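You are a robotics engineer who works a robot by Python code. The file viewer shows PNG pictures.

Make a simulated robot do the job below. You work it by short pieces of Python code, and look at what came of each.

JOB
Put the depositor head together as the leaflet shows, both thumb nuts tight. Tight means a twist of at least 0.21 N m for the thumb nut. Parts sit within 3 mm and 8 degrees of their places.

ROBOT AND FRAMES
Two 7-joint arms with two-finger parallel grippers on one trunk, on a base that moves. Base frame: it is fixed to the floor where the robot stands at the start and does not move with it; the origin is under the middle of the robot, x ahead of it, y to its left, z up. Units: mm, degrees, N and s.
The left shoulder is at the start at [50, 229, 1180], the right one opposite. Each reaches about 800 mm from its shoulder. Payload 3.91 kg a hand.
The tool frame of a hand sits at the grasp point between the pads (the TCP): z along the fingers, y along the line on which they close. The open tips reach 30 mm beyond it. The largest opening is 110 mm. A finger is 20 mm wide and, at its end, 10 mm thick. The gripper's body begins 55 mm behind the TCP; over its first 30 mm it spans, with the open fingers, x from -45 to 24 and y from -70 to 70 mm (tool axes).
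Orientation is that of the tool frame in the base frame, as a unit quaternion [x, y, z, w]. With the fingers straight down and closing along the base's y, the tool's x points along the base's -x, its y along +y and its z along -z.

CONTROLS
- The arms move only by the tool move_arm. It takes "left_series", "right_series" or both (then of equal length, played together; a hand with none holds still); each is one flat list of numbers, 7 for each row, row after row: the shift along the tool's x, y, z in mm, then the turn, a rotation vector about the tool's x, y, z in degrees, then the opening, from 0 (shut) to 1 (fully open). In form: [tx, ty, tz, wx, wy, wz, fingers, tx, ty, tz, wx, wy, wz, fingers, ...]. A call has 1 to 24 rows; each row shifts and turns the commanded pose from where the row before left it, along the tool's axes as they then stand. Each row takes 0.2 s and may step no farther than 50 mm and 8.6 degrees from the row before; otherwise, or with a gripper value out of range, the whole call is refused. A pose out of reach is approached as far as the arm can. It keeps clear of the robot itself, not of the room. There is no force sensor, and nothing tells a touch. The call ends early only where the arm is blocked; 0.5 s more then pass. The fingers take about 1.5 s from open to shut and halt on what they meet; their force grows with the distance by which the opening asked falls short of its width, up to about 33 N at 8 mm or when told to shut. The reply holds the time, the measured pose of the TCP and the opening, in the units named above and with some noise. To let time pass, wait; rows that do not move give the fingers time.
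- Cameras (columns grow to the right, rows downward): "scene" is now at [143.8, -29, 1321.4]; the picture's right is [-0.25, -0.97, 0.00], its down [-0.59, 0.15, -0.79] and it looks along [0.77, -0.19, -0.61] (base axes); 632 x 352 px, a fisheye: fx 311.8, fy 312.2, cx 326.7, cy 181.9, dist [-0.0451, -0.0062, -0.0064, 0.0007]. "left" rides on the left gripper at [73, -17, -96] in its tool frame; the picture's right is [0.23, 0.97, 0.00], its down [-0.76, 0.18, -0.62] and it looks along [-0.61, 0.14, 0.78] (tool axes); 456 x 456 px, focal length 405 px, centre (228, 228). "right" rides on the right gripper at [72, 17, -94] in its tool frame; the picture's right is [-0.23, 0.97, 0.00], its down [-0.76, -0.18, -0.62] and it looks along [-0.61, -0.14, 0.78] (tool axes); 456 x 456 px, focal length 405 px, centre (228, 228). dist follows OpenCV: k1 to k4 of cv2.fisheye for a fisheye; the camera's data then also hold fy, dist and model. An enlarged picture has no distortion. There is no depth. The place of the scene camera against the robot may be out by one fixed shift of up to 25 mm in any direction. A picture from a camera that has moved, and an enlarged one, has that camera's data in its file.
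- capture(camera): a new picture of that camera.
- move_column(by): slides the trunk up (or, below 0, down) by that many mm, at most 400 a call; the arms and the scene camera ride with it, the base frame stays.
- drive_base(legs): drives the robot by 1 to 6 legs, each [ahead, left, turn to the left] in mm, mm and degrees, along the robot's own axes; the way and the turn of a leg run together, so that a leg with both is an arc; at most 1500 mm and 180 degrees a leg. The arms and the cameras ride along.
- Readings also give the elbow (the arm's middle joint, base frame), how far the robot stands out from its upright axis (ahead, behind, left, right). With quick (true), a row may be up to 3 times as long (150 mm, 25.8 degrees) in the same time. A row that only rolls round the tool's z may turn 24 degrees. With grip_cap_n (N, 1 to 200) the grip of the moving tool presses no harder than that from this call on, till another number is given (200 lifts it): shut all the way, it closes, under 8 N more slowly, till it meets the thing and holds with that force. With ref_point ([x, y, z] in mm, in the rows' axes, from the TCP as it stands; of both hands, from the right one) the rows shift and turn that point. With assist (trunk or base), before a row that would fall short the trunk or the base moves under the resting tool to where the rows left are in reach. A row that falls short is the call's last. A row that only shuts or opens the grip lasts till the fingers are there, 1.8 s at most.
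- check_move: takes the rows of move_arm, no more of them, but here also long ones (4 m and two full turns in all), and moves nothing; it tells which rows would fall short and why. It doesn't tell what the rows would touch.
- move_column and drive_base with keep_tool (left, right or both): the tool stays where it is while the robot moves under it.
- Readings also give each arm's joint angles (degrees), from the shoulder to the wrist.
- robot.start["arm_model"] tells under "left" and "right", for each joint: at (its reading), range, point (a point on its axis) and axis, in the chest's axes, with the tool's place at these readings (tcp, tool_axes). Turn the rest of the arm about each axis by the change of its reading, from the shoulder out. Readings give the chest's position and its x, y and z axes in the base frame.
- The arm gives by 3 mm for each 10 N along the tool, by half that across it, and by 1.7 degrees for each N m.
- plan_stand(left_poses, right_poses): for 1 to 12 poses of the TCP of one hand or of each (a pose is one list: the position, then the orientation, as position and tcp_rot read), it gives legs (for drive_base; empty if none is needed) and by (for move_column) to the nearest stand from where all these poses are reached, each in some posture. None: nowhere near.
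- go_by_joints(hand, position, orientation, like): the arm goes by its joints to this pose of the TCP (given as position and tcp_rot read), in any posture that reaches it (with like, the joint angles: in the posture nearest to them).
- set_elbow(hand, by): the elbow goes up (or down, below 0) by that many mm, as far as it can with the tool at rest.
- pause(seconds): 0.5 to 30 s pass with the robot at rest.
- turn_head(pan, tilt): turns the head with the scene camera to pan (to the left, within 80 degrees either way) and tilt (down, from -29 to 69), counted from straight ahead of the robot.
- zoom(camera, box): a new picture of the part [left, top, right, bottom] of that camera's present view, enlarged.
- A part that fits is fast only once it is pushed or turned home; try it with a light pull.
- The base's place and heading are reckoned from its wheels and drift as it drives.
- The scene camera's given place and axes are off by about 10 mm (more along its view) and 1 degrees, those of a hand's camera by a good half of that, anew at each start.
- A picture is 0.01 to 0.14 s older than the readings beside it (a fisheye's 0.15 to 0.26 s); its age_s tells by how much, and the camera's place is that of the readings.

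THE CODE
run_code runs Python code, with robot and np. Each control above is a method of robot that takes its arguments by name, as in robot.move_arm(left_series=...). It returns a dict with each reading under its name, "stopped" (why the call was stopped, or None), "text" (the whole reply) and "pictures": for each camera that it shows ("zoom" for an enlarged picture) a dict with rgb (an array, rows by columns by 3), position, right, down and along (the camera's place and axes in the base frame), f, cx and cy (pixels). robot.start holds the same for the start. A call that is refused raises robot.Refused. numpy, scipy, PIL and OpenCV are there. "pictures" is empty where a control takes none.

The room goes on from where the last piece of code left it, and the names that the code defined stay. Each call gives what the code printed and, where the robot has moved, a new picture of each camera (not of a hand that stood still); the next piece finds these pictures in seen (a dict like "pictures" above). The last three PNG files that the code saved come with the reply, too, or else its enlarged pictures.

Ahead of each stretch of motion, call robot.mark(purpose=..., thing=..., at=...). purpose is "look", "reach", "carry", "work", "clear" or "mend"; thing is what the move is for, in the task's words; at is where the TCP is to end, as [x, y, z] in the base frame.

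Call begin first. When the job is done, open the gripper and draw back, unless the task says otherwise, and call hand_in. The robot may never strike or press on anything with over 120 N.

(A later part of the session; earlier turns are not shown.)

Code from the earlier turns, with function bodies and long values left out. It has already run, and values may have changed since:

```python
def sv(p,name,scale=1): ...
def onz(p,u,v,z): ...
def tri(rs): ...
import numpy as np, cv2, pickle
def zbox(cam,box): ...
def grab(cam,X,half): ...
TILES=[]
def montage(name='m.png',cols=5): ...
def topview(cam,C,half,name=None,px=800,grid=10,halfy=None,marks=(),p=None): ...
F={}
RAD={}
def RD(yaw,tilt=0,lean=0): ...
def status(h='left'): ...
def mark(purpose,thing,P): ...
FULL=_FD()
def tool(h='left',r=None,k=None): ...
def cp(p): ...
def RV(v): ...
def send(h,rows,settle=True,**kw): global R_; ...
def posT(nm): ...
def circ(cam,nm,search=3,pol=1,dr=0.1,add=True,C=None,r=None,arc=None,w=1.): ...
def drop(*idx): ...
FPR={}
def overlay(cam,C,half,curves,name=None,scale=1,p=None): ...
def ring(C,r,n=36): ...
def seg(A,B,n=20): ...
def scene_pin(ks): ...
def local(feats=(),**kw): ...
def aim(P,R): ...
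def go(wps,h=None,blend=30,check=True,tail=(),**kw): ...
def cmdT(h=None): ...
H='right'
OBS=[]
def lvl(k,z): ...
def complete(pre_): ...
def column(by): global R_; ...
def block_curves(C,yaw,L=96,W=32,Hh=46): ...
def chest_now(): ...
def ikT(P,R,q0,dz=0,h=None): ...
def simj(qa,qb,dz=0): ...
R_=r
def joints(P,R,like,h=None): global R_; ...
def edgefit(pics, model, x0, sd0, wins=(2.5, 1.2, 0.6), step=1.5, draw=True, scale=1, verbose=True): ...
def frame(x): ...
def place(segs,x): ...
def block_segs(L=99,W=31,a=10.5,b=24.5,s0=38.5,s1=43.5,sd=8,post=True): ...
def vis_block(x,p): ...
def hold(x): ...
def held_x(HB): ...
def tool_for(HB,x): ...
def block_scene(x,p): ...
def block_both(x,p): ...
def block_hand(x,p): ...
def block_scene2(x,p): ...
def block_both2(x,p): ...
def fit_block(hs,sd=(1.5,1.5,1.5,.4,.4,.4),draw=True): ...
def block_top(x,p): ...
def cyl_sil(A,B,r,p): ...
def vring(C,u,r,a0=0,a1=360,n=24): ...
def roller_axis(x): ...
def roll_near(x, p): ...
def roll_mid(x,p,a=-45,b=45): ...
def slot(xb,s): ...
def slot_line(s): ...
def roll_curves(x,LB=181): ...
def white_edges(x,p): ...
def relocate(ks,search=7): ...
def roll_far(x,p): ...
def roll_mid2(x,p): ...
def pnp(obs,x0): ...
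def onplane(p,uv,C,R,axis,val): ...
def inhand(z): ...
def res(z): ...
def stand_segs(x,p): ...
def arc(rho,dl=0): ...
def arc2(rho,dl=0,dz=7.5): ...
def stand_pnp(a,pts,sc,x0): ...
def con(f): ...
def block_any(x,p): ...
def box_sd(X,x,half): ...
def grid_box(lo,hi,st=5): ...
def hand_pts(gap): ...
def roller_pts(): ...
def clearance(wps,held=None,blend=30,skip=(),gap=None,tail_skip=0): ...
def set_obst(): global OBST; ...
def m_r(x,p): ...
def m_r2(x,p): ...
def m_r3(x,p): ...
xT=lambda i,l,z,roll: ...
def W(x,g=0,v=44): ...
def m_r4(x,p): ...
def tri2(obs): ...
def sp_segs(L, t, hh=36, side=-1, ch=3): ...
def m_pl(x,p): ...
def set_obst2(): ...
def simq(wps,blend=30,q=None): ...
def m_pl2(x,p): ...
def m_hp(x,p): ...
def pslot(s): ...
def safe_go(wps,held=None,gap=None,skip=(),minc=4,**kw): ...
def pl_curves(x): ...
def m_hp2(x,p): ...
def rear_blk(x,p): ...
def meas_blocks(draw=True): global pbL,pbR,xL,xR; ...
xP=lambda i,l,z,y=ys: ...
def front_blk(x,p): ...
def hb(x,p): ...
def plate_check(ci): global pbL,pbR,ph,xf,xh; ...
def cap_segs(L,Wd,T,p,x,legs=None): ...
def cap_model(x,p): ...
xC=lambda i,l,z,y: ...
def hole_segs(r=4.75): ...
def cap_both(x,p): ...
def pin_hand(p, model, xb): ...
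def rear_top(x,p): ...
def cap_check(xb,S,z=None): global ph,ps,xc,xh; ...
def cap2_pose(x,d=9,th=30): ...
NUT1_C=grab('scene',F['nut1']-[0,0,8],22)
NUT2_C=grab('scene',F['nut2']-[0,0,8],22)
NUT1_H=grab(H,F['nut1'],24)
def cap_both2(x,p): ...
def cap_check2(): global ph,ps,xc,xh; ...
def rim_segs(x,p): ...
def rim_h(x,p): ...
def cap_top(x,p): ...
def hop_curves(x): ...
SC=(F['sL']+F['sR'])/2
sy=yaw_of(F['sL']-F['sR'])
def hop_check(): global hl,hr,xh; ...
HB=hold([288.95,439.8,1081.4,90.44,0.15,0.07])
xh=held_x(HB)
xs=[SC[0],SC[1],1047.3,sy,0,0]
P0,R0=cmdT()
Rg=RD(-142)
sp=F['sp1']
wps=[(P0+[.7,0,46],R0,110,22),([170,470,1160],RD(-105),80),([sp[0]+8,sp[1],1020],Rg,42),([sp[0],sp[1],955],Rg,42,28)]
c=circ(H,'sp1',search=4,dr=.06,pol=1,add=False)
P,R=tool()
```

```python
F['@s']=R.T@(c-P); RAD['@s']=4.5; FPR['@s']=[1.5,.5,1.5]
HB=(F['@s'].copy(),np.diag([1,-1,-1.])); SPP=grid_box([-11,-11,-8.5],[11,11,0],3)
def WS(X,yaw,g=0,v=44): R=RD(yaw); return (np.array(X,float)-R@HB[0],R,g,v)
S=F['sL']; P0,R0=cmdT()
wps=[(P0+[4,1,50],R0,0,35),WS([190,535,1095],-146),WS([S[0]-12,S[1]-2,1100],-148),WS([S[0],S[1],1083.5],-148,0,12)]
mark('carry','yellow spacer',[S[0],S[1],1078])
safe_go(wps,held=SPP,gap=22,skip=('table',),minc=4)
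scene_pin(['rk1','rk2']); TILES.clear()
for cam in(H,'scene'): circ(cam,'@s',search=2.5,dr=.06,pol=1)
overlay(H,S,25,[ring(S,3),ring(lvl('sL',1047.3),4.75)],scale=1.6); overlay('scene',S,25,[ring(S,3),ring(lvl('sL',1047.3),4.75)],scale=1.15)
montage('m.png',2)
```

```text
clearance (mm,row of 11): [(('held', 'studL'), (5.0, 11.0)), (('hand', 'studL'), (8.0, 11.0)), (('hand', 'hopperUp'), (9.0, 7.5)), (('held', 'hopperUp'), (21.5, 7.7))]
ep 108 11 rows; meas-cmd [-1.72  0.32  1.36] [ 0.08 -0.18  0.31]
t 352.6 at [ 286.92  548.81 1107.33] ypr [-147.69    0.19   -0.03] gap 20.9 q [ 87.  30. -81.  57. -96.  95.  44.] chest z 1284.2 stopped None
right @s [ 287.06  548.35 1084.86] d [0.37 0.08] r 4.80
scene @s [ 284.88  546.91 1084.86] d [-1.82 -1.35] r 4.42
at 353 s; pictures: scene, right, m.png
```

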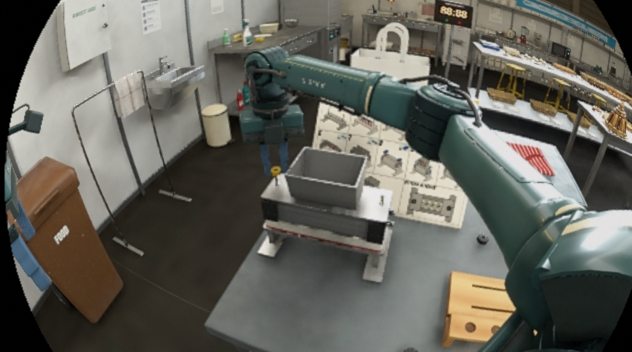

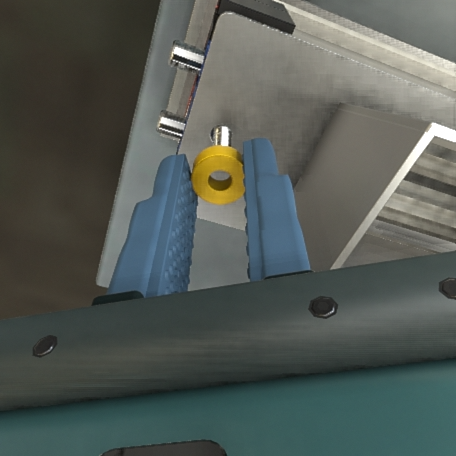

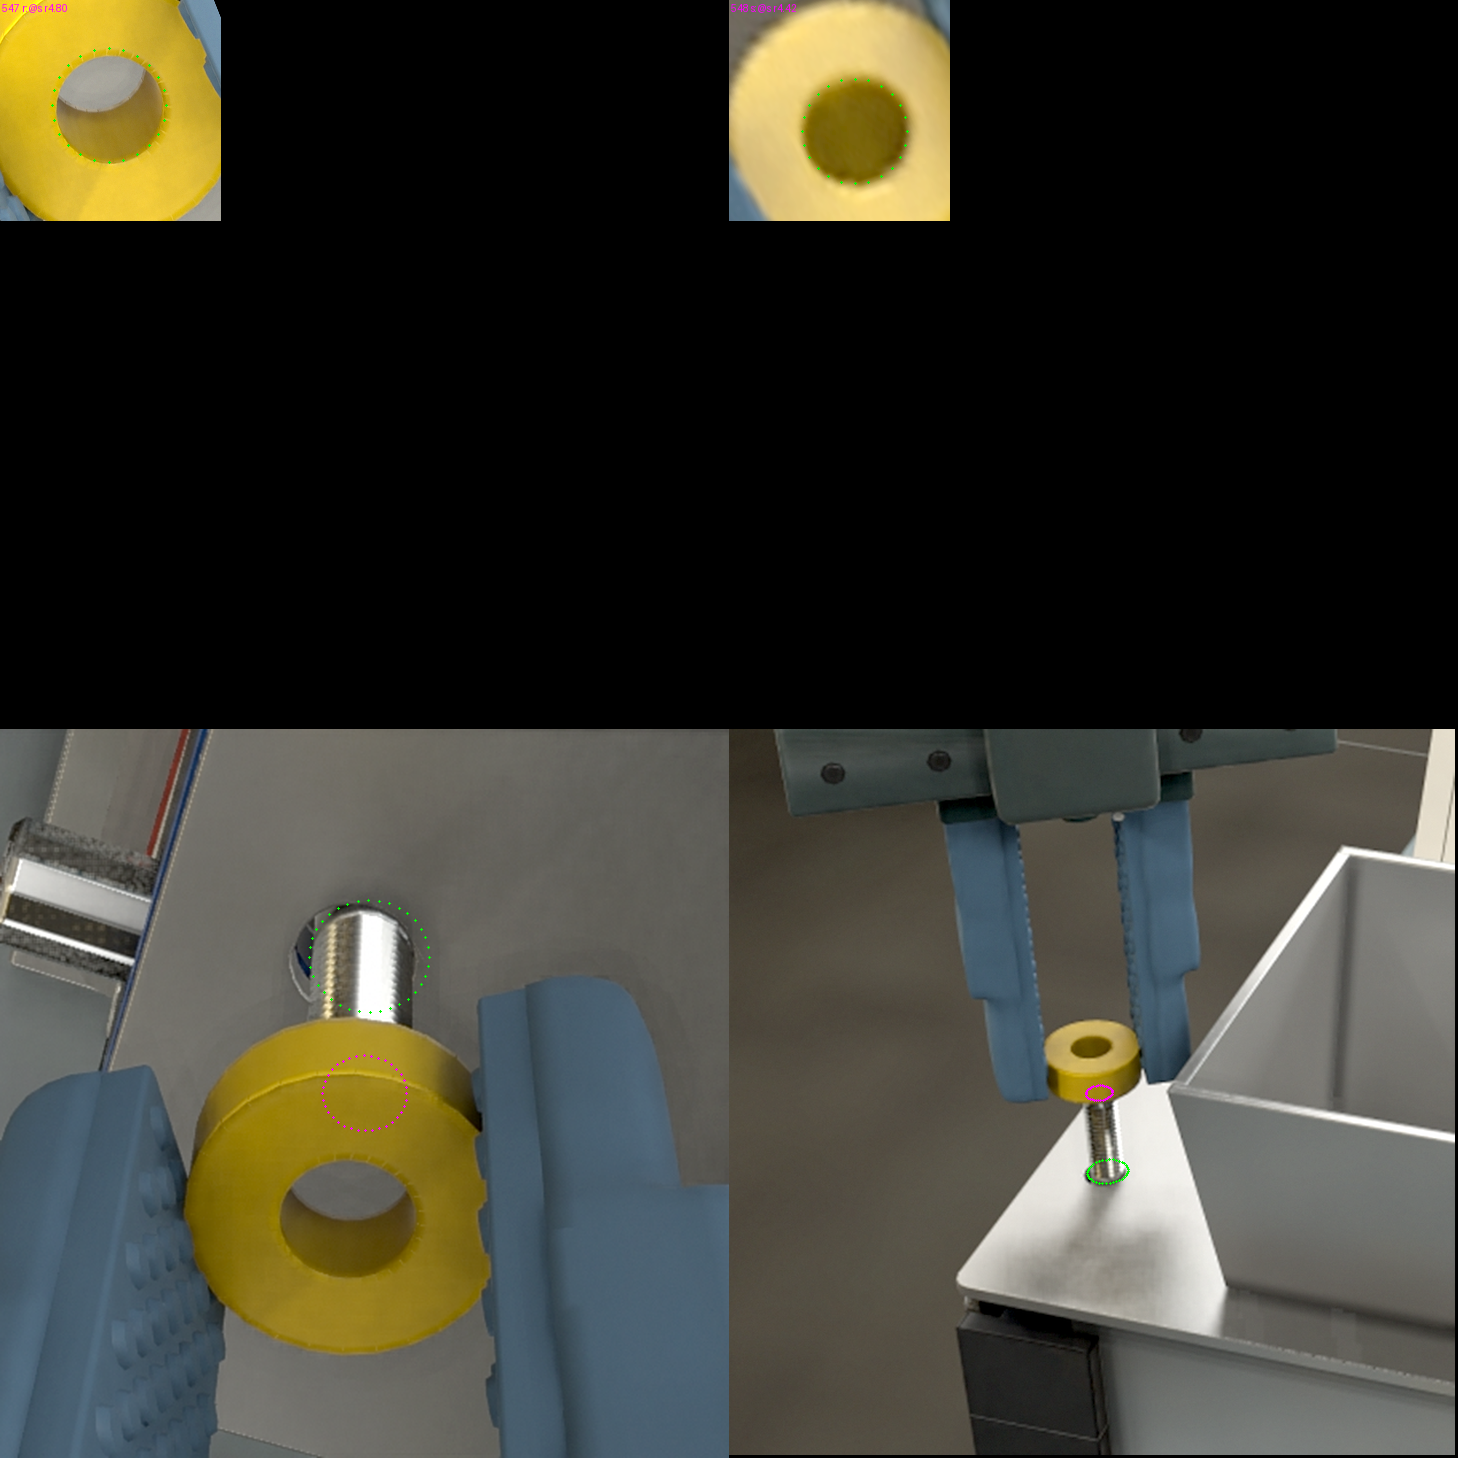

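```python
drop(len(OBS)-1,len(OBS)-2)
def stud_lat(cam,S,z0,z1,r=3.85):
    # lateral offset of the stud's outline in this camera
    p=grab(cam,[S[0],S[1],(z0+z1)/2],16); d=np.r_[(S-cp(p)['position'])[:2],0]; d/=np.linalg.norm(d); l=np.array([-d[1],d[0],0])
    x=edgefit([p],lambda x,p:cyl_sil(np.array([S[0],S[1],z0])+x[0]*l,np.array([S[0],S[1],z1])+x[0]*l,x[1],p),[0,r],[1.5,.1],wins=(1.3,.8,.5),step=.4,verbose=False)
    return x[0]*l
def part_rel(nm,S,zb,zt,r,rs=None):
    global HB
    TILES.clear()
    oh=stud_lat(H,S,zb+.5,zt); os_=stud_lat('scene',S,zb+2,max(zt,zb+12)); print('stud offsets hand',oh.round(2),'scene',os_.round(2))
    C=posT(nm); R=[]
    for cam,o,rr in((H,oh,r),('scene',os_,rs or r)):
        c=circ(cam,nm,search=3,dr=.03,pol=1,add=False,r=rr); q=cp(FULL[cam])['position']; d=(c-q)/np.linalg.norm(c-q); R.append((q-o,d))
    X,e=tri(R); Pt,Rt=tool(); print('part',X.round(2),e,'minus stud',(X-S).round(2),'in hand',(Rt.T@(X+oh-Pt)).round(2))
    F[nm]=Rt.T@(X+oh-Pt); montage('m.png',2)
    return X
X=part_rel('@s',S,1047.3,1056,4.5)
```

```text
stud offsets hand [-0.15  0.49 -0.  ] scene [-0.45  0.85  0.  ]
right @s [ 287.05  548.3  1084.86] d [0.36 0.03] r 4.80
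scene @s [ 284.91  546.88 1084.86] d [-1.78 -1.38] r 4.44
part [ 286.74  547.24 1083.73] [0.4, 0.4] minus stud [-1.59 -0.67 13.92] in hand [-0.93  0.72 23.6 ]
at 353 s; pictures: m.png
```

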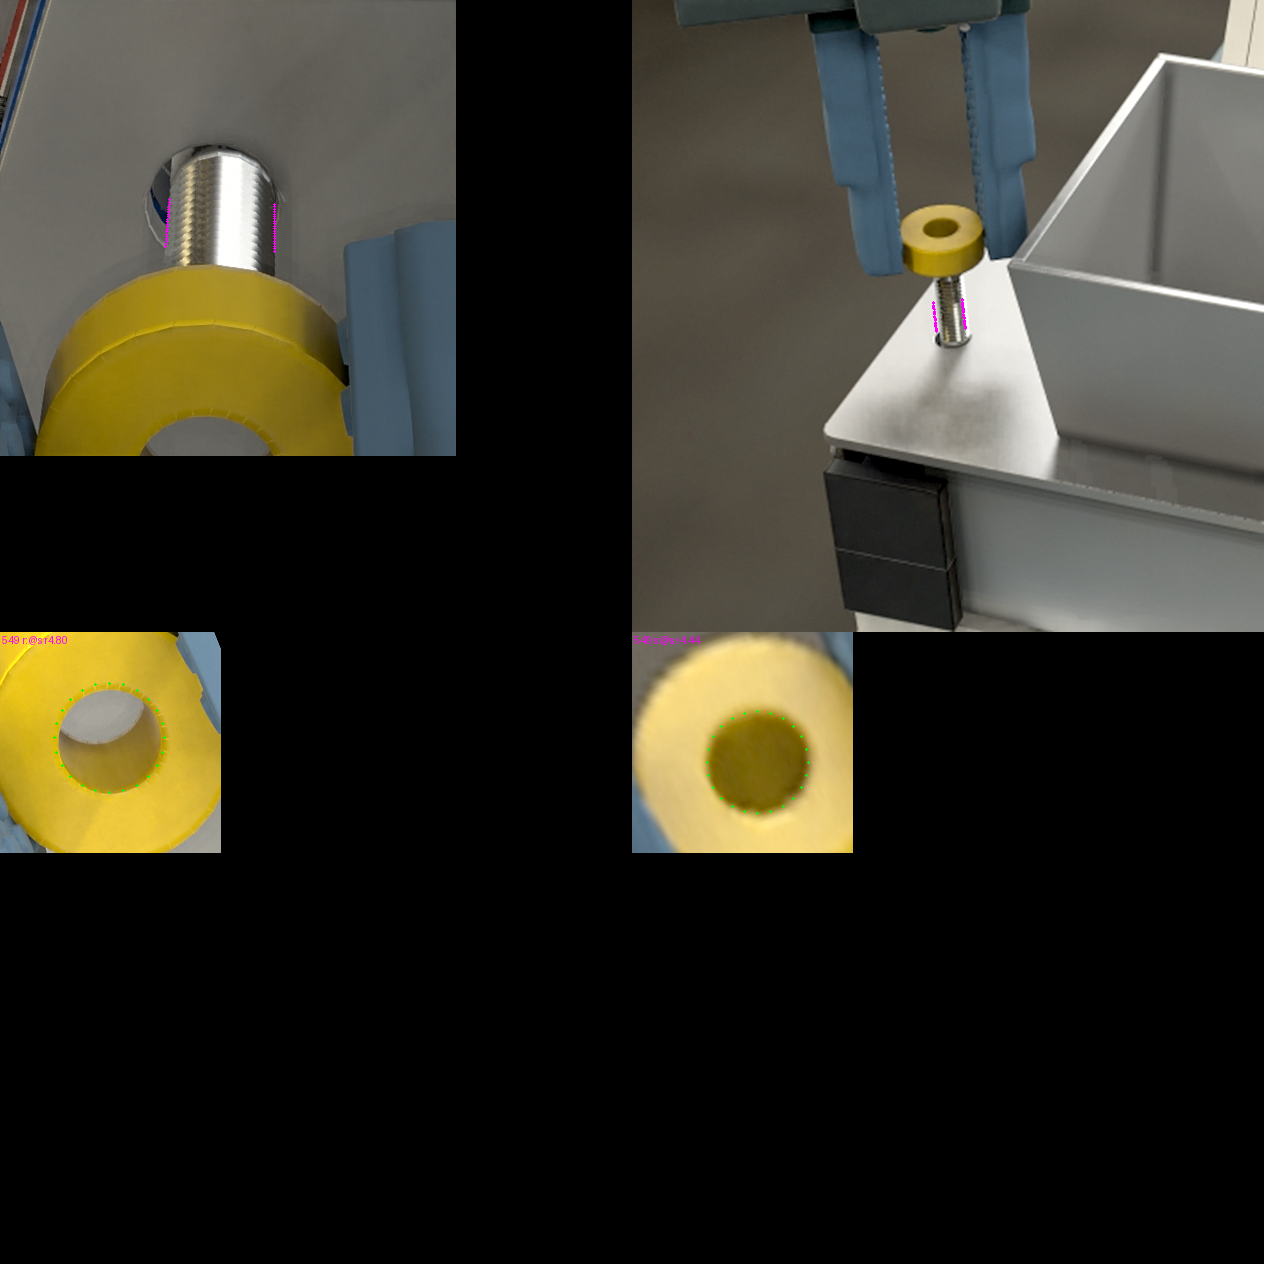

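```python
P0,R0=cmdT(); d=np.array([1.6,.45,0])
go([(P0+d+[0,0,-3],R0,0,4),(P0+d+[0,0,-17],R0,0,6)],blend=1)
TILES.clear()
overlay(H,S,22,[ring(posT('@s'),4.5)],scale=1.6); overlay('scene',S,25,[ring(posT('@s'),4.5)],scale=1.15); montage('m.png')
```

```text
ep 109 5 rows; meas-cmd [-1.7   0.77  1.01] [ 0.09 -0.18  0.33]
t 354.3 at [ 288.54  549.7  1089.98] ypr [-147.67    0.2    -0.01] gap 20.9 q [ 86.  30. -81.  56. -97.  93.  43.] chest z 1284.2 stopped None
at 354 s; pictures: scene, right, m.png
```

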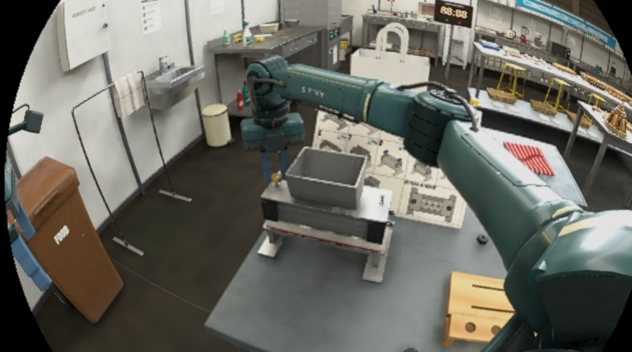

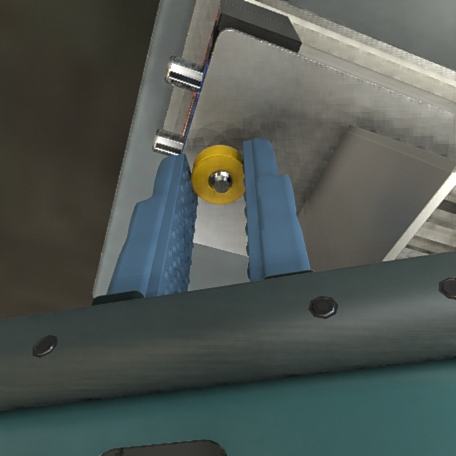

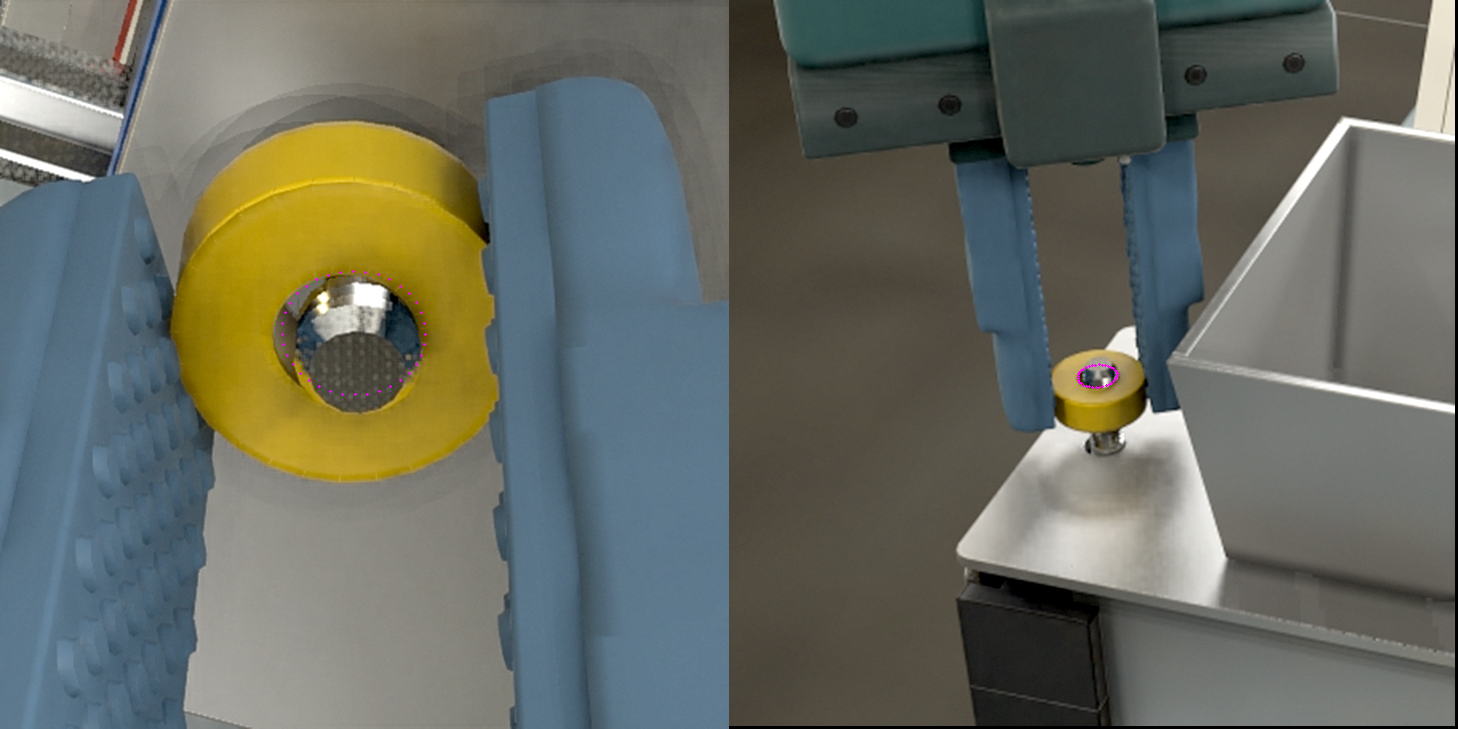

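```python
P0,R0=cmdT()
go([(P0+[.25,-.45,-10.2],R0,0,7)])
mark('clear','yellow spacer',P0+[0,0,60])
send(H,[[0]*6+[32/110.]],settle=False)
OBST['spL']=([*lvl('sL',1051.4),0,0,0],[8,8,4.2])
P0,R0=cmdT(); sp=F['sp2']; Rg=RD(-165)
wps=[(P0+[0,0,88],R0,34,35),([290,330,1168],RD(-152),38),([sp[0],sp[1]+25,1015],Rg,42),([sp[0],sp[1],955],Rg,42,28)]
mark('reach','yellow spacer',[sp[0],sp[1],931])
safe_go(wps,minc=0.5,blend=22)
scene_pin(['rk1']); TILES.clear()
c=circ(H,'sp2',search=4,dr=.06,pol=1,add=False); c2=circ(H,'sp2',search=4,dr=.05,pol=0,r=11,add=False)
overlay('scene',F['sL']-[0,0,14],25,[ring(lvl('sL',1055.6),11)]); montage('m.png',3)
```

```text
ep 110 2 rows; meas-cmd [-0.92 -0.27  0.42] [ 0.1  -0.2   0.34]
t 355.6 at [ 289.57  548.21 1079.19] ypr [-147.66    0.22   -0.02] gap 20.9 q [ 85.  30. -82.  56. -97.  92.  43.] chest z 1284.2 stopped None
clearance (mm,row of 23): [(('hand', 'spL'), (4.7, 0.2)), (('hand', 'flange'), (4.8, 0.2)), (('hand', 'capL'), (7.8, 0.2)), (('hand', 'studL'), (10.2, 1.0)), (('hand', 'hopperUp'), (11.3, 1.1)), (('hand', 'blockL'), (15.9, 0.2)), (('hand', 'plateRear'), (16.9, 0.2)), (('hand', 'roller1'), (20.2, 0.2))]
ep 112 23 rows; meas-cmd [ 1.22 -0.74  0.79] [ 0.3  -0.23  0.37]
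t 361.9 at [ 306.02 -189.34  955.79] ypr [-164.63    0.3     0.23] gap 42.0 q [  94.  120. -118.   66.  -81.   66.  -21.] chest z 1281.8 stopped None
right sp2 [ 306.06 -189.61  908.3 ] d [ 1.26 -1.01] r 4.50
right sp2 [ 306.15 -189.59  908.3 ] d [ 1.35 -0.99] r 10.89
at 362 s; pictures: scene, right, m.png
```

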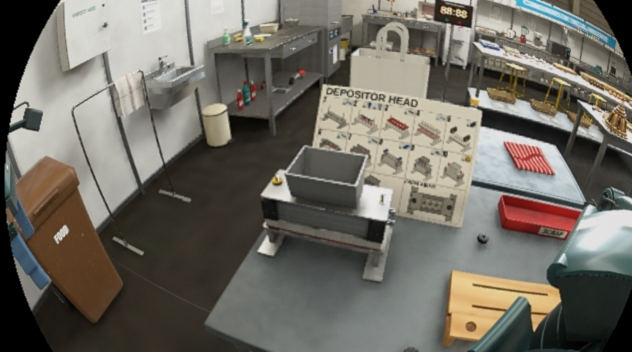

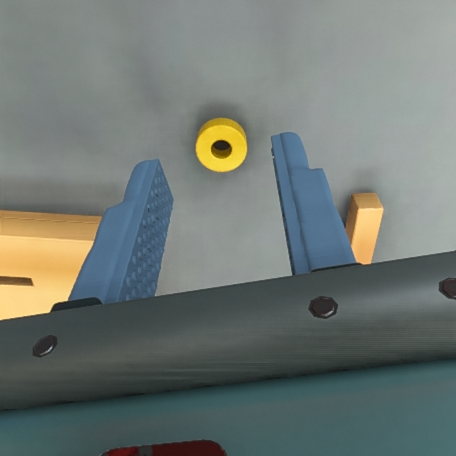

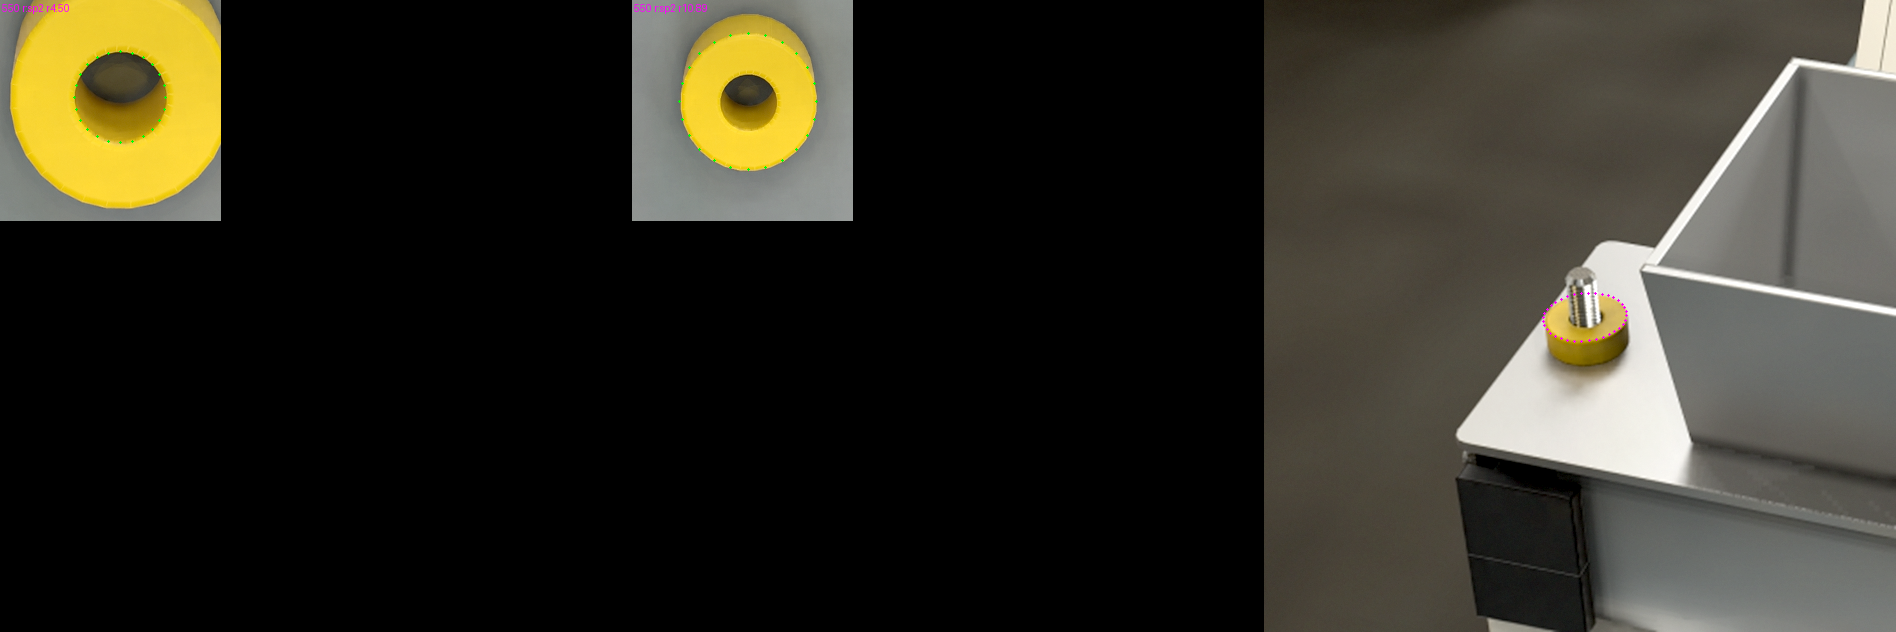

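```python
P,R=aim([c[0],c[1],932.2],Rg)
go([(P,R,36,12)],tail=[0])
TILES.clear(); c=circ(H,'sp2',search=4,dr=.04,pol=1,add=False)
P,R=tool(); F['@s']=R.T@(c-P); print(F['@s'], R_['right_finger_gap'])
assert 19<R_['right_finger_gap']<23
HB=(F['@s'].copy(),np.diag([1,-1,-1.])); S=F['sR']; P0,R0=cmdT()
wps=[(P0+[0,4,55],R0,0,35),WS([296,200,1095],-172),WS([S[0],S[1]-14,1099],-176),WS([S[0]+.5,S[1],1083.5],-176,0,12)]
mark('carry','yellow spacer',[S[0],S[1],1078])
safe_go(wps,held=SPP,gap=22,skip=('table',),minc=4)
scene_pin(['rk1','rk2'])
X=part_rel('@s',S,1047.3,1056,4.5)
```

```text
ep 113 4 rows; meas-cmd [ 1.25 -0.4   0.81] [ 0.26 -0.24  0.4 ]
t 364.1 at [ 306.08 -189.26  932.22] ypr [-164.6     0.3     0.18] gap 20.5 q [  97.  118. -124.   64.  -80.   63.  -22.] chest z 1281.8 stopped None
right sp2 [ 306.51 -189.42  908.3 ] d [ 1.71 -0.82] r 4.48
[ 0.25  0.34 23.92] 20.5
clearance (mm,row of 16): [(('held', 'studR'), (5.0, 16.0)), (('hand', 'studR'), (9.9, 16.0)), (('hand', 'hopperUp'), (16.1, 16.0))]
ep 114 16 rows; meas-cmd [-2.71  0.63  1.21] [-0.04 -0.12  0.11]
t 368.3 at [ 287.96  332.95 1108.62] ypr [-175.89    0.11   -0.05] gap 20.5 q [ 85.  71. -81.  99. -91.  94.  74.] chest z 1284.8 stopped None
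stud offsets hand [-0.05 -0.24  0.  ] scene [-0.02  0.37  0.  ]
right @s [ 288.5   332.15 1084.71] d [ 0.21 -0.46] r 4.62
scene @s [ 286.79  332.83 1084.71] d [-1.49  0.23] r 4.47
part [ 288.01  332.51 1083.8 ] [0.0, 0.0] minus stud [-2.44  0.53 14.  ] in hand [-0.1   0.65 24.82]
at 368 s; pictures: scene, right, m.png
```

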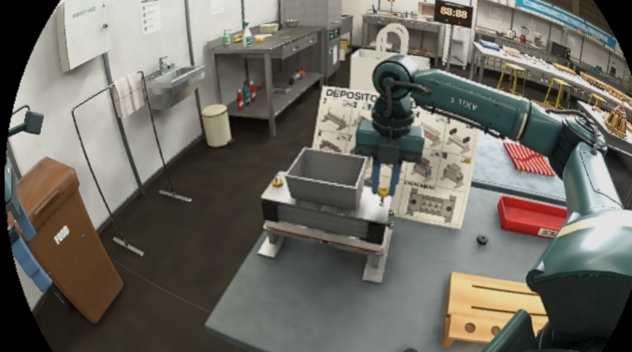

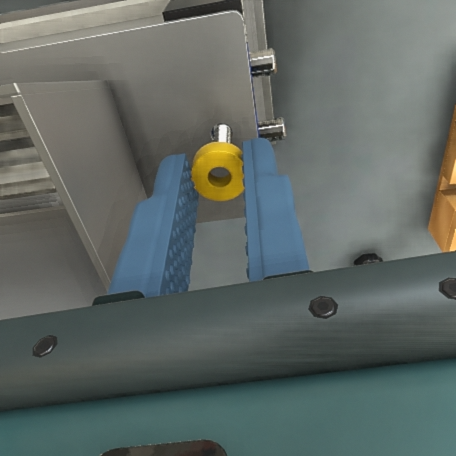

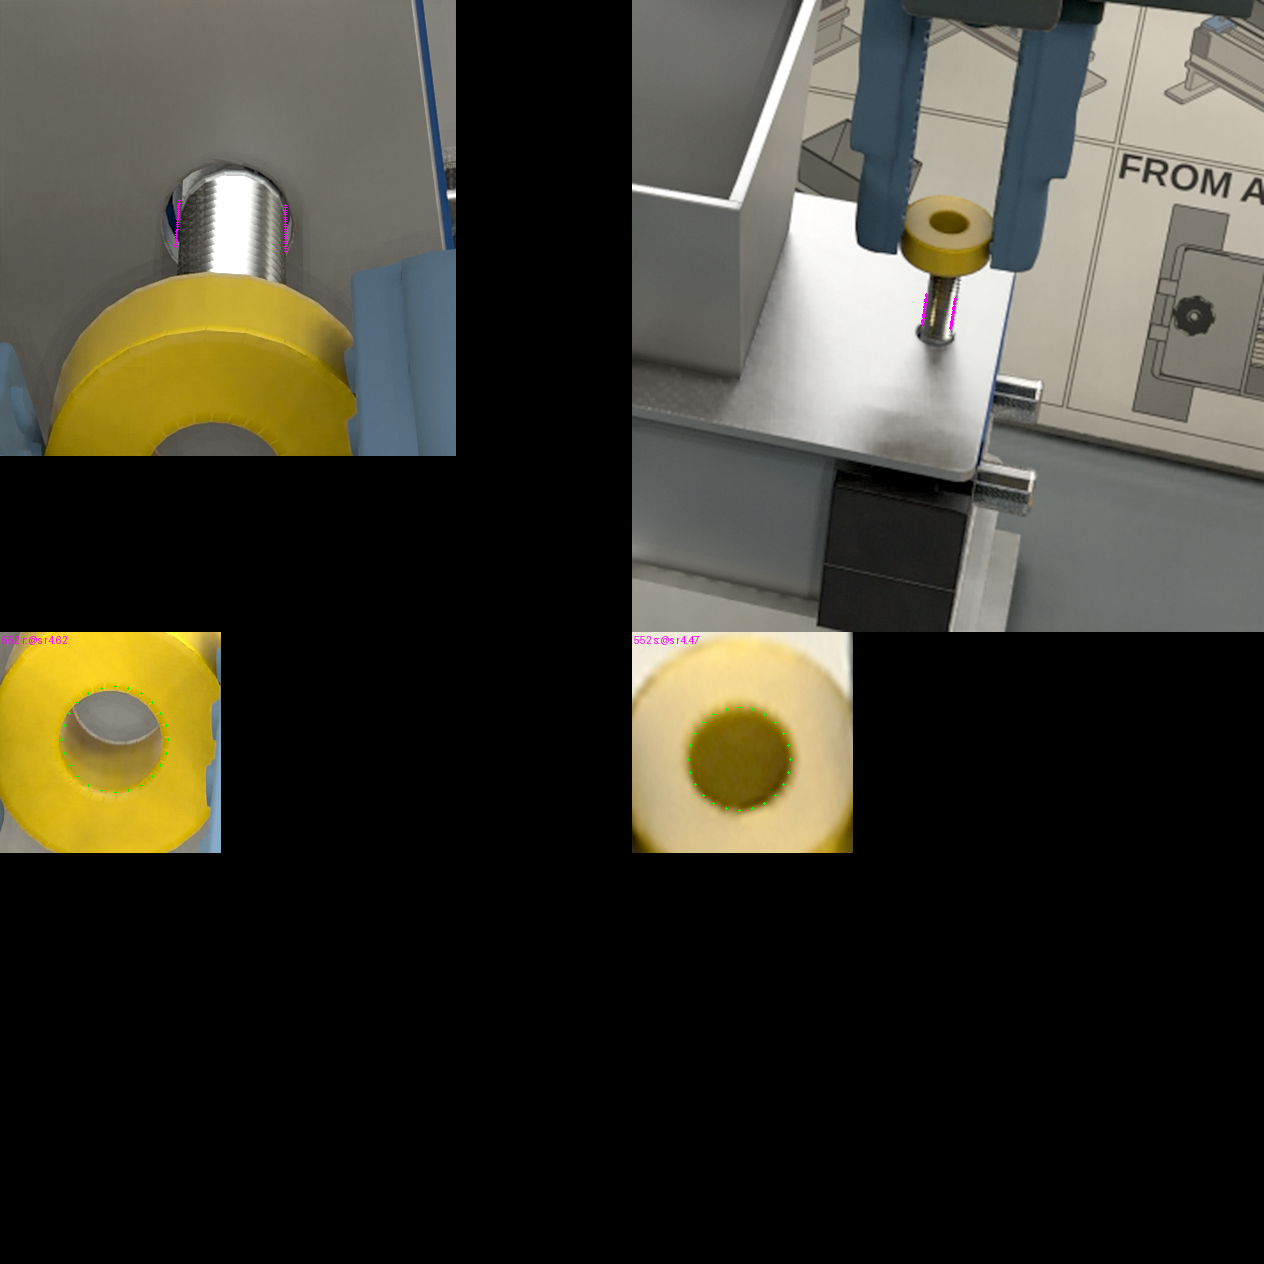

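```python
P0,R0=cmdT(); d=np.array([2.1,-.6,0])
go([(P0+d+[0,0,-3],R0,0,4),(P0+d+[0,0,-17],R0,0,6)],blend=1)
TILES.clear()
overlay(H,S,22,[ring(posT('@s'),4.5)],scale=1.6); overlay('scene',S,25,[ring(posT('@s'),4.5)],scale=1.15); montage('m.png')
```

```text
ep 115 5 rows; meas-cmd [-1.14 -0.35  2.04] [-0.07  0.01  0.1 ]
t 370.0 at [ 291.64  331.36 1092.46] ypr [-175.9    -0.02   -0.06] gap 20.5 q [ 83.  71. -82.  99. -92.  92.  73.] chest z 1284.8 stopped None
at 370 s; pictures: scene, right, m.png
```

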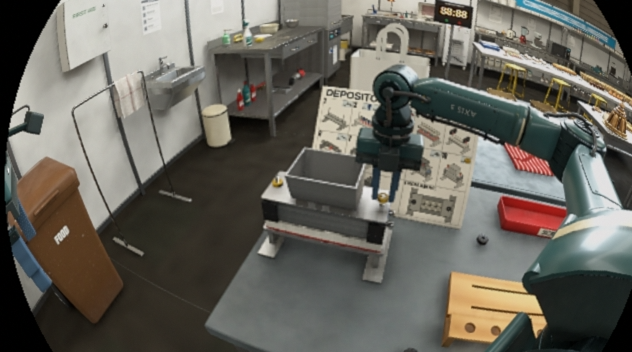

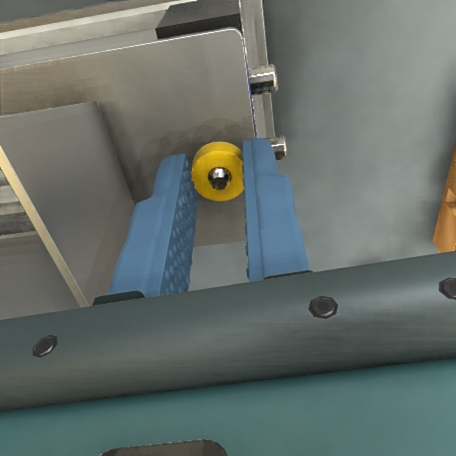

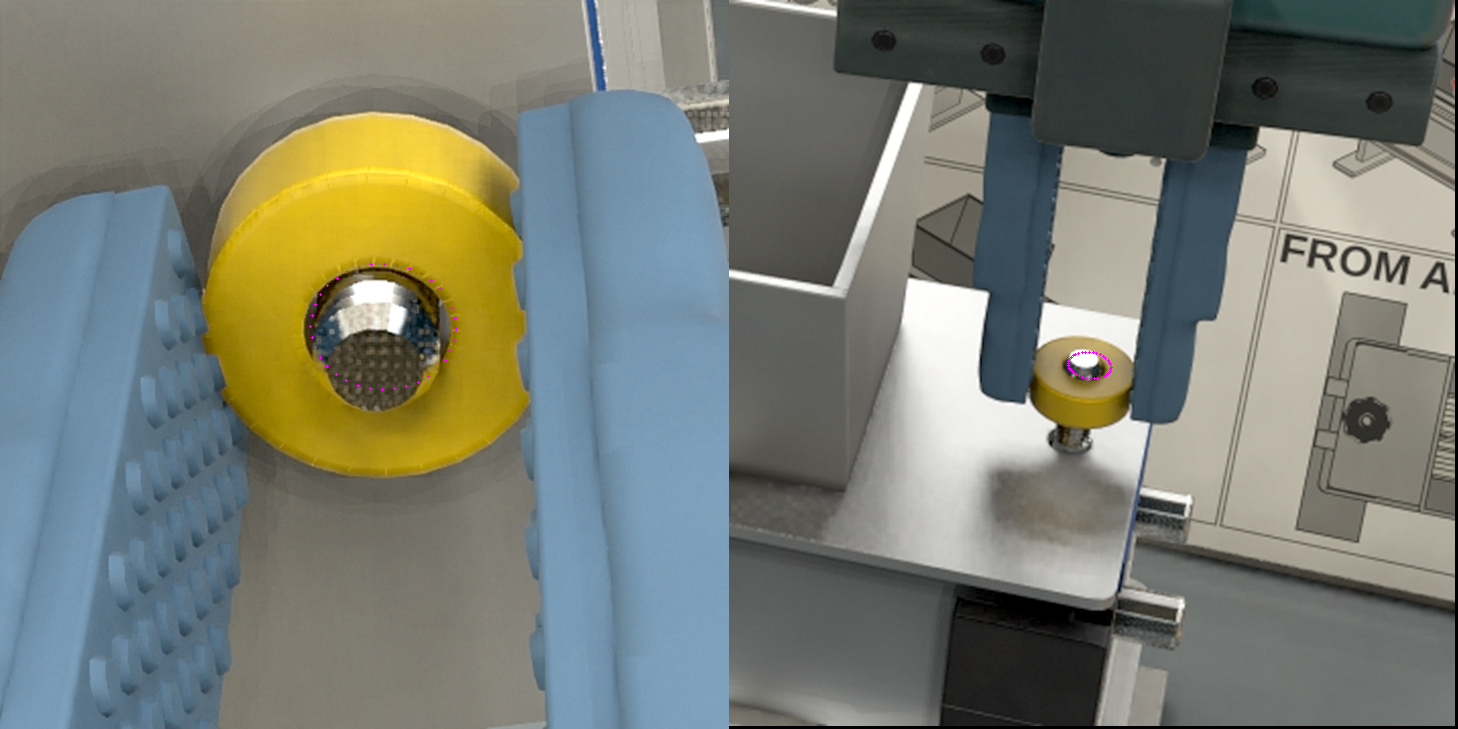

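```python
P0,R0=cmdT()
go([(P0+[-.3,.3,-11.3],R0,0,7)])
mark('clear','yellow spacer',P0+[0,0,30])
send(H,[[0]*6+[32/110.]])
OBST['spR']=([*lvl('sR',1051.4),0,0,0],[8,8,4.2])
TILES.clear()
topview(H,F['nut1'],20,p=NUT1_H,px=560,grid=5); topview('scene',F['nut1'],20,p=NUT1_C,px=560,grid=5); topview('scene',F['nut2'],20,p=NUT2_C,px=560,grid=5)
montage('m.png',3)
sv(grab('scene',F['sR']-[0,0,14],25),'s.png')
sv(zbox('scene',[325,165,385,215]),'l.png',1.2)
```

```text
ep 116 3 rows; meas-cmd [-1.68 -1.15  2.05] [-0.03 -0.01  0.07]
t 371.4 at [ 290.8   330.87 1081.17] ypr [-175.93    0.01   -0.03] gap 20.5 q [ 82.  71. -82.  99. -93.  90.  73.] chest z 1285.3 stopped None
at 373 s; pictures: scene, right, m.png, s.png, l.png
```

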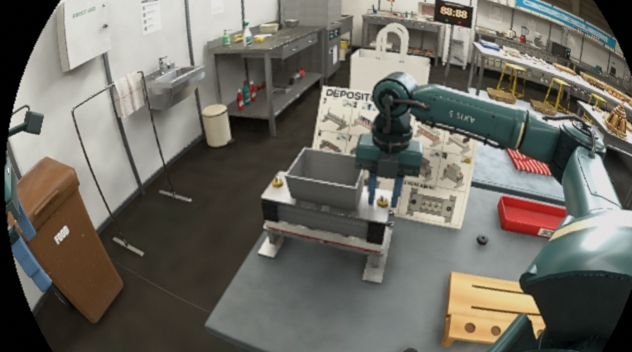

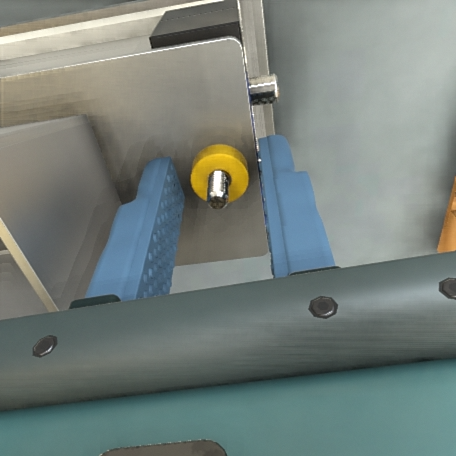

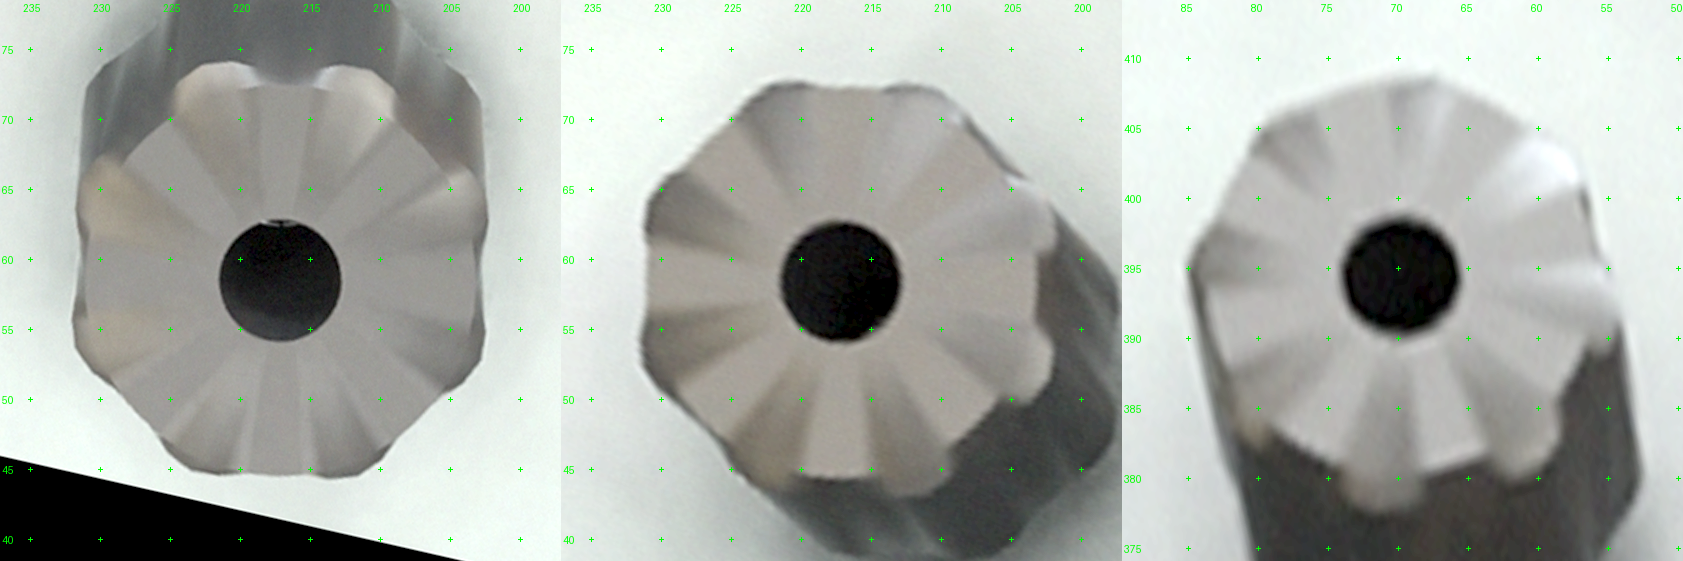

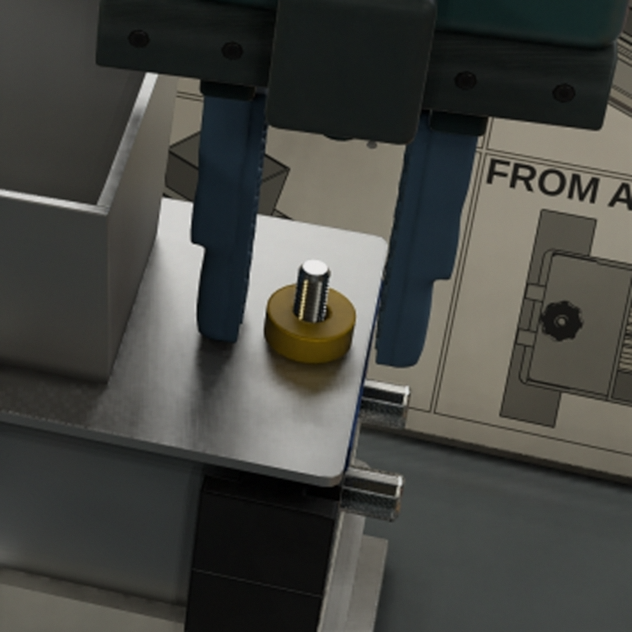

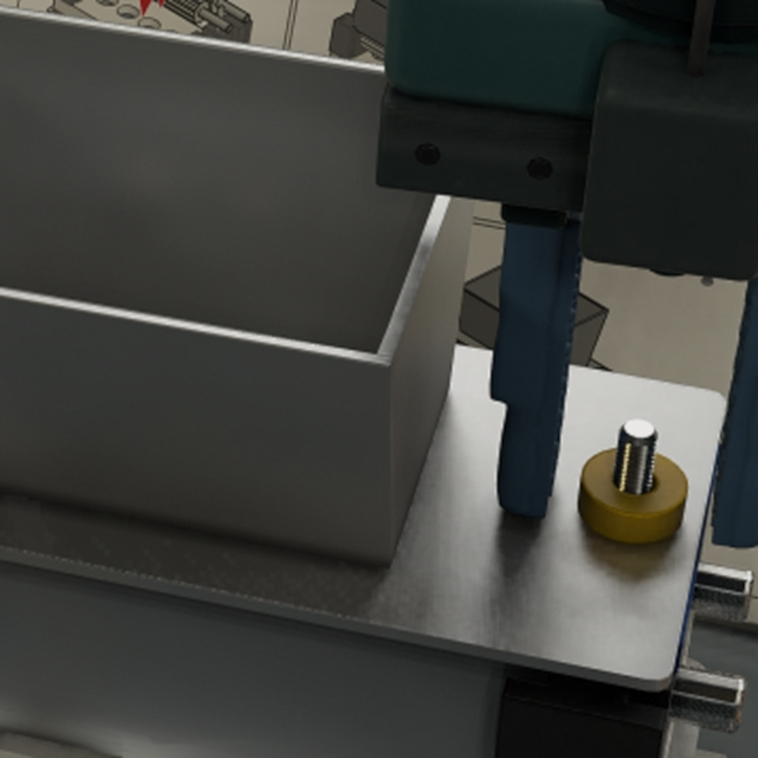

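```python
print(onz(cp(NUT2_C),163,236,900))
pl=grab('scene',[450,140,1000],130); overlay(None,None,None,[seg([427,137,900],[427+.268*300,137,1200],30)],p=pl,name='m.png',scale=1.3)
OBST['leaflet']=([464,348,1040,0,15,0],[3,215,146])
n2=F['nut2']; print(n2)
P0,R0=cmdT()
for yw in(-73.5,-28.5,16.5):
    Rg=RD(yw)
    wps=[(P0+[0,-2,34],R0,34,25),([300,215,1095],RD(-176+(yw+176)*.35),40),([n2[0]-12,n2[1],1020],Rg,46),([n2[0],n2[1],935],Rg,46,28)]
    print(yw); clearance(wps,skip=('nut2','spR','flange','capR','studR','blockR'))
    print(ikT(wps[-1][0],Rg,[77,100,-104,83,-82,64,-150-yw])[0].round())
```

```text
[427.58 127.67 900.  ]
[394.14  69.78 916.53]
-73.5
clearance (mm,row of 18): [(('hand', 'table'), (5.0, 18.0)), (('hand', 'hopperUp'), (11.2, 0.2)), (('hand', 'leaflet'), (20.3, 16.9)), (('hand', 'roller1'), (20.9, 0.2)), (('hand', 'roller2'), (20.9, 0.2))]
[  76.   89. -108.   72.  -80.   60.  -76.]
-28.5
clearance (mm,row of 24): [(('hand', 'table'), (5.0, 24.0)), (('hand', 'leaflet'), (10.9, 24.0)), (('hand', 'hopperUp'), (11.2, 0.2)), (('hand', 'roller1'), (20.9, 0.2)), (('hand', 'roller2'), (20.9, 0.2))]
[  76.   89. -108.   72.  -80.   60. -121.]
16.5
clearance (mm,row of 30): [(('hand', 'table'), (5.0, 30.0)), (('hand', 'hopperUp'), (11.2, 0.2)), (('hand', 'roller1'), (20.9, 0.2)), (('hand', 'roller2'), (20.9, 0.2))]
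[  76.   89. -108.   72.  -80.   60. -166.]
at 373 s; pictures: m.png
```

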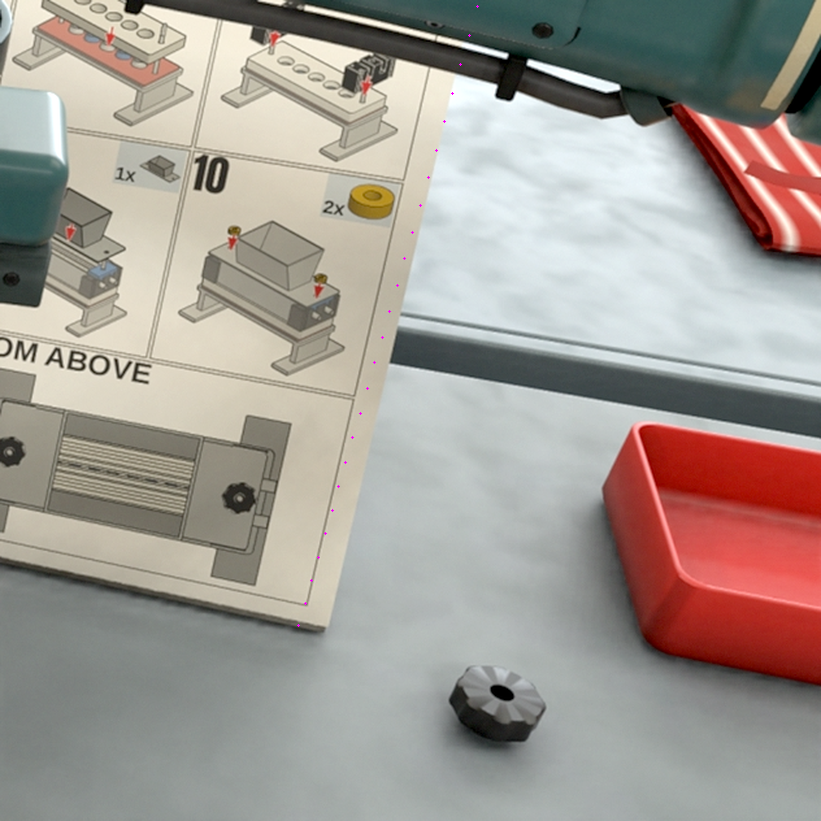

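```python
OBST['leaflet']=([464,345,1040,0,15,0],[3,217,146])
Rg=RD(-73.5); n2=np.array([394.3,69.85,916.8])
wps=[(P0+[0,-2,34],R0,34,25),([300,215,1095],RD(-140),40),([n2[0]-14,n2[1]-4,1020],Rg,46),([n2[0],n2[1],962],Rg,46,28)]
mark('reach','thumb nut',[n2[0],n2[1],933])
safe_go(wps,minc=3,skip=('nut2',))
scene_pin(['rk1','rk2']); TILES.clear()
c=circ(H,'nut2',search=4,dr=.06,pol=1,add=False,C=n2); cs=circ('scene','nut2',search=2,dr=.1,pol=1,add=False,C=n2)
topview(H,c,20,px=600,grid=5); montage('m.png',3)
```

```text
clearance (mm,row of 17): [(('hand', 'flange'), (5.6, 0.2)), (('hand', 'studR'), (6.9, 1.5)), (('hand', 'spR'), (7.4, 0.5)), (('hand', 'capR'), (8.6, 0.2)), (('hand', 'hopperUp'), (11.2, 0.2)), (('hand', 'leaflet'), (15.3, 17.0)), (('hand', 'blockR'), (16.7, 0.2)), (('hand', 'roller1'), (21.0, 0.2))]
ep 118 17 rows; meas-cmd [ 0.71 -0.7   0.82] [-0.16 -0.23  0.04]
t 377.0 at [395.01  69.15 962.82] ypr [-73.46  -0.22  -0.18] gap 46.3 q [ 72.  92. -98.  76. -83.  65. -75.] chest z 1281.8 stopped None
right nut2 [394.76  69.58 916.8 ] d [ 0.46 -0.27] r 4.35
scene nut2 [393.63  69.26 916.8 ] d [-0.67 -0.59] r 4.02
at 377 s; pictures: scene, right, m.png
```

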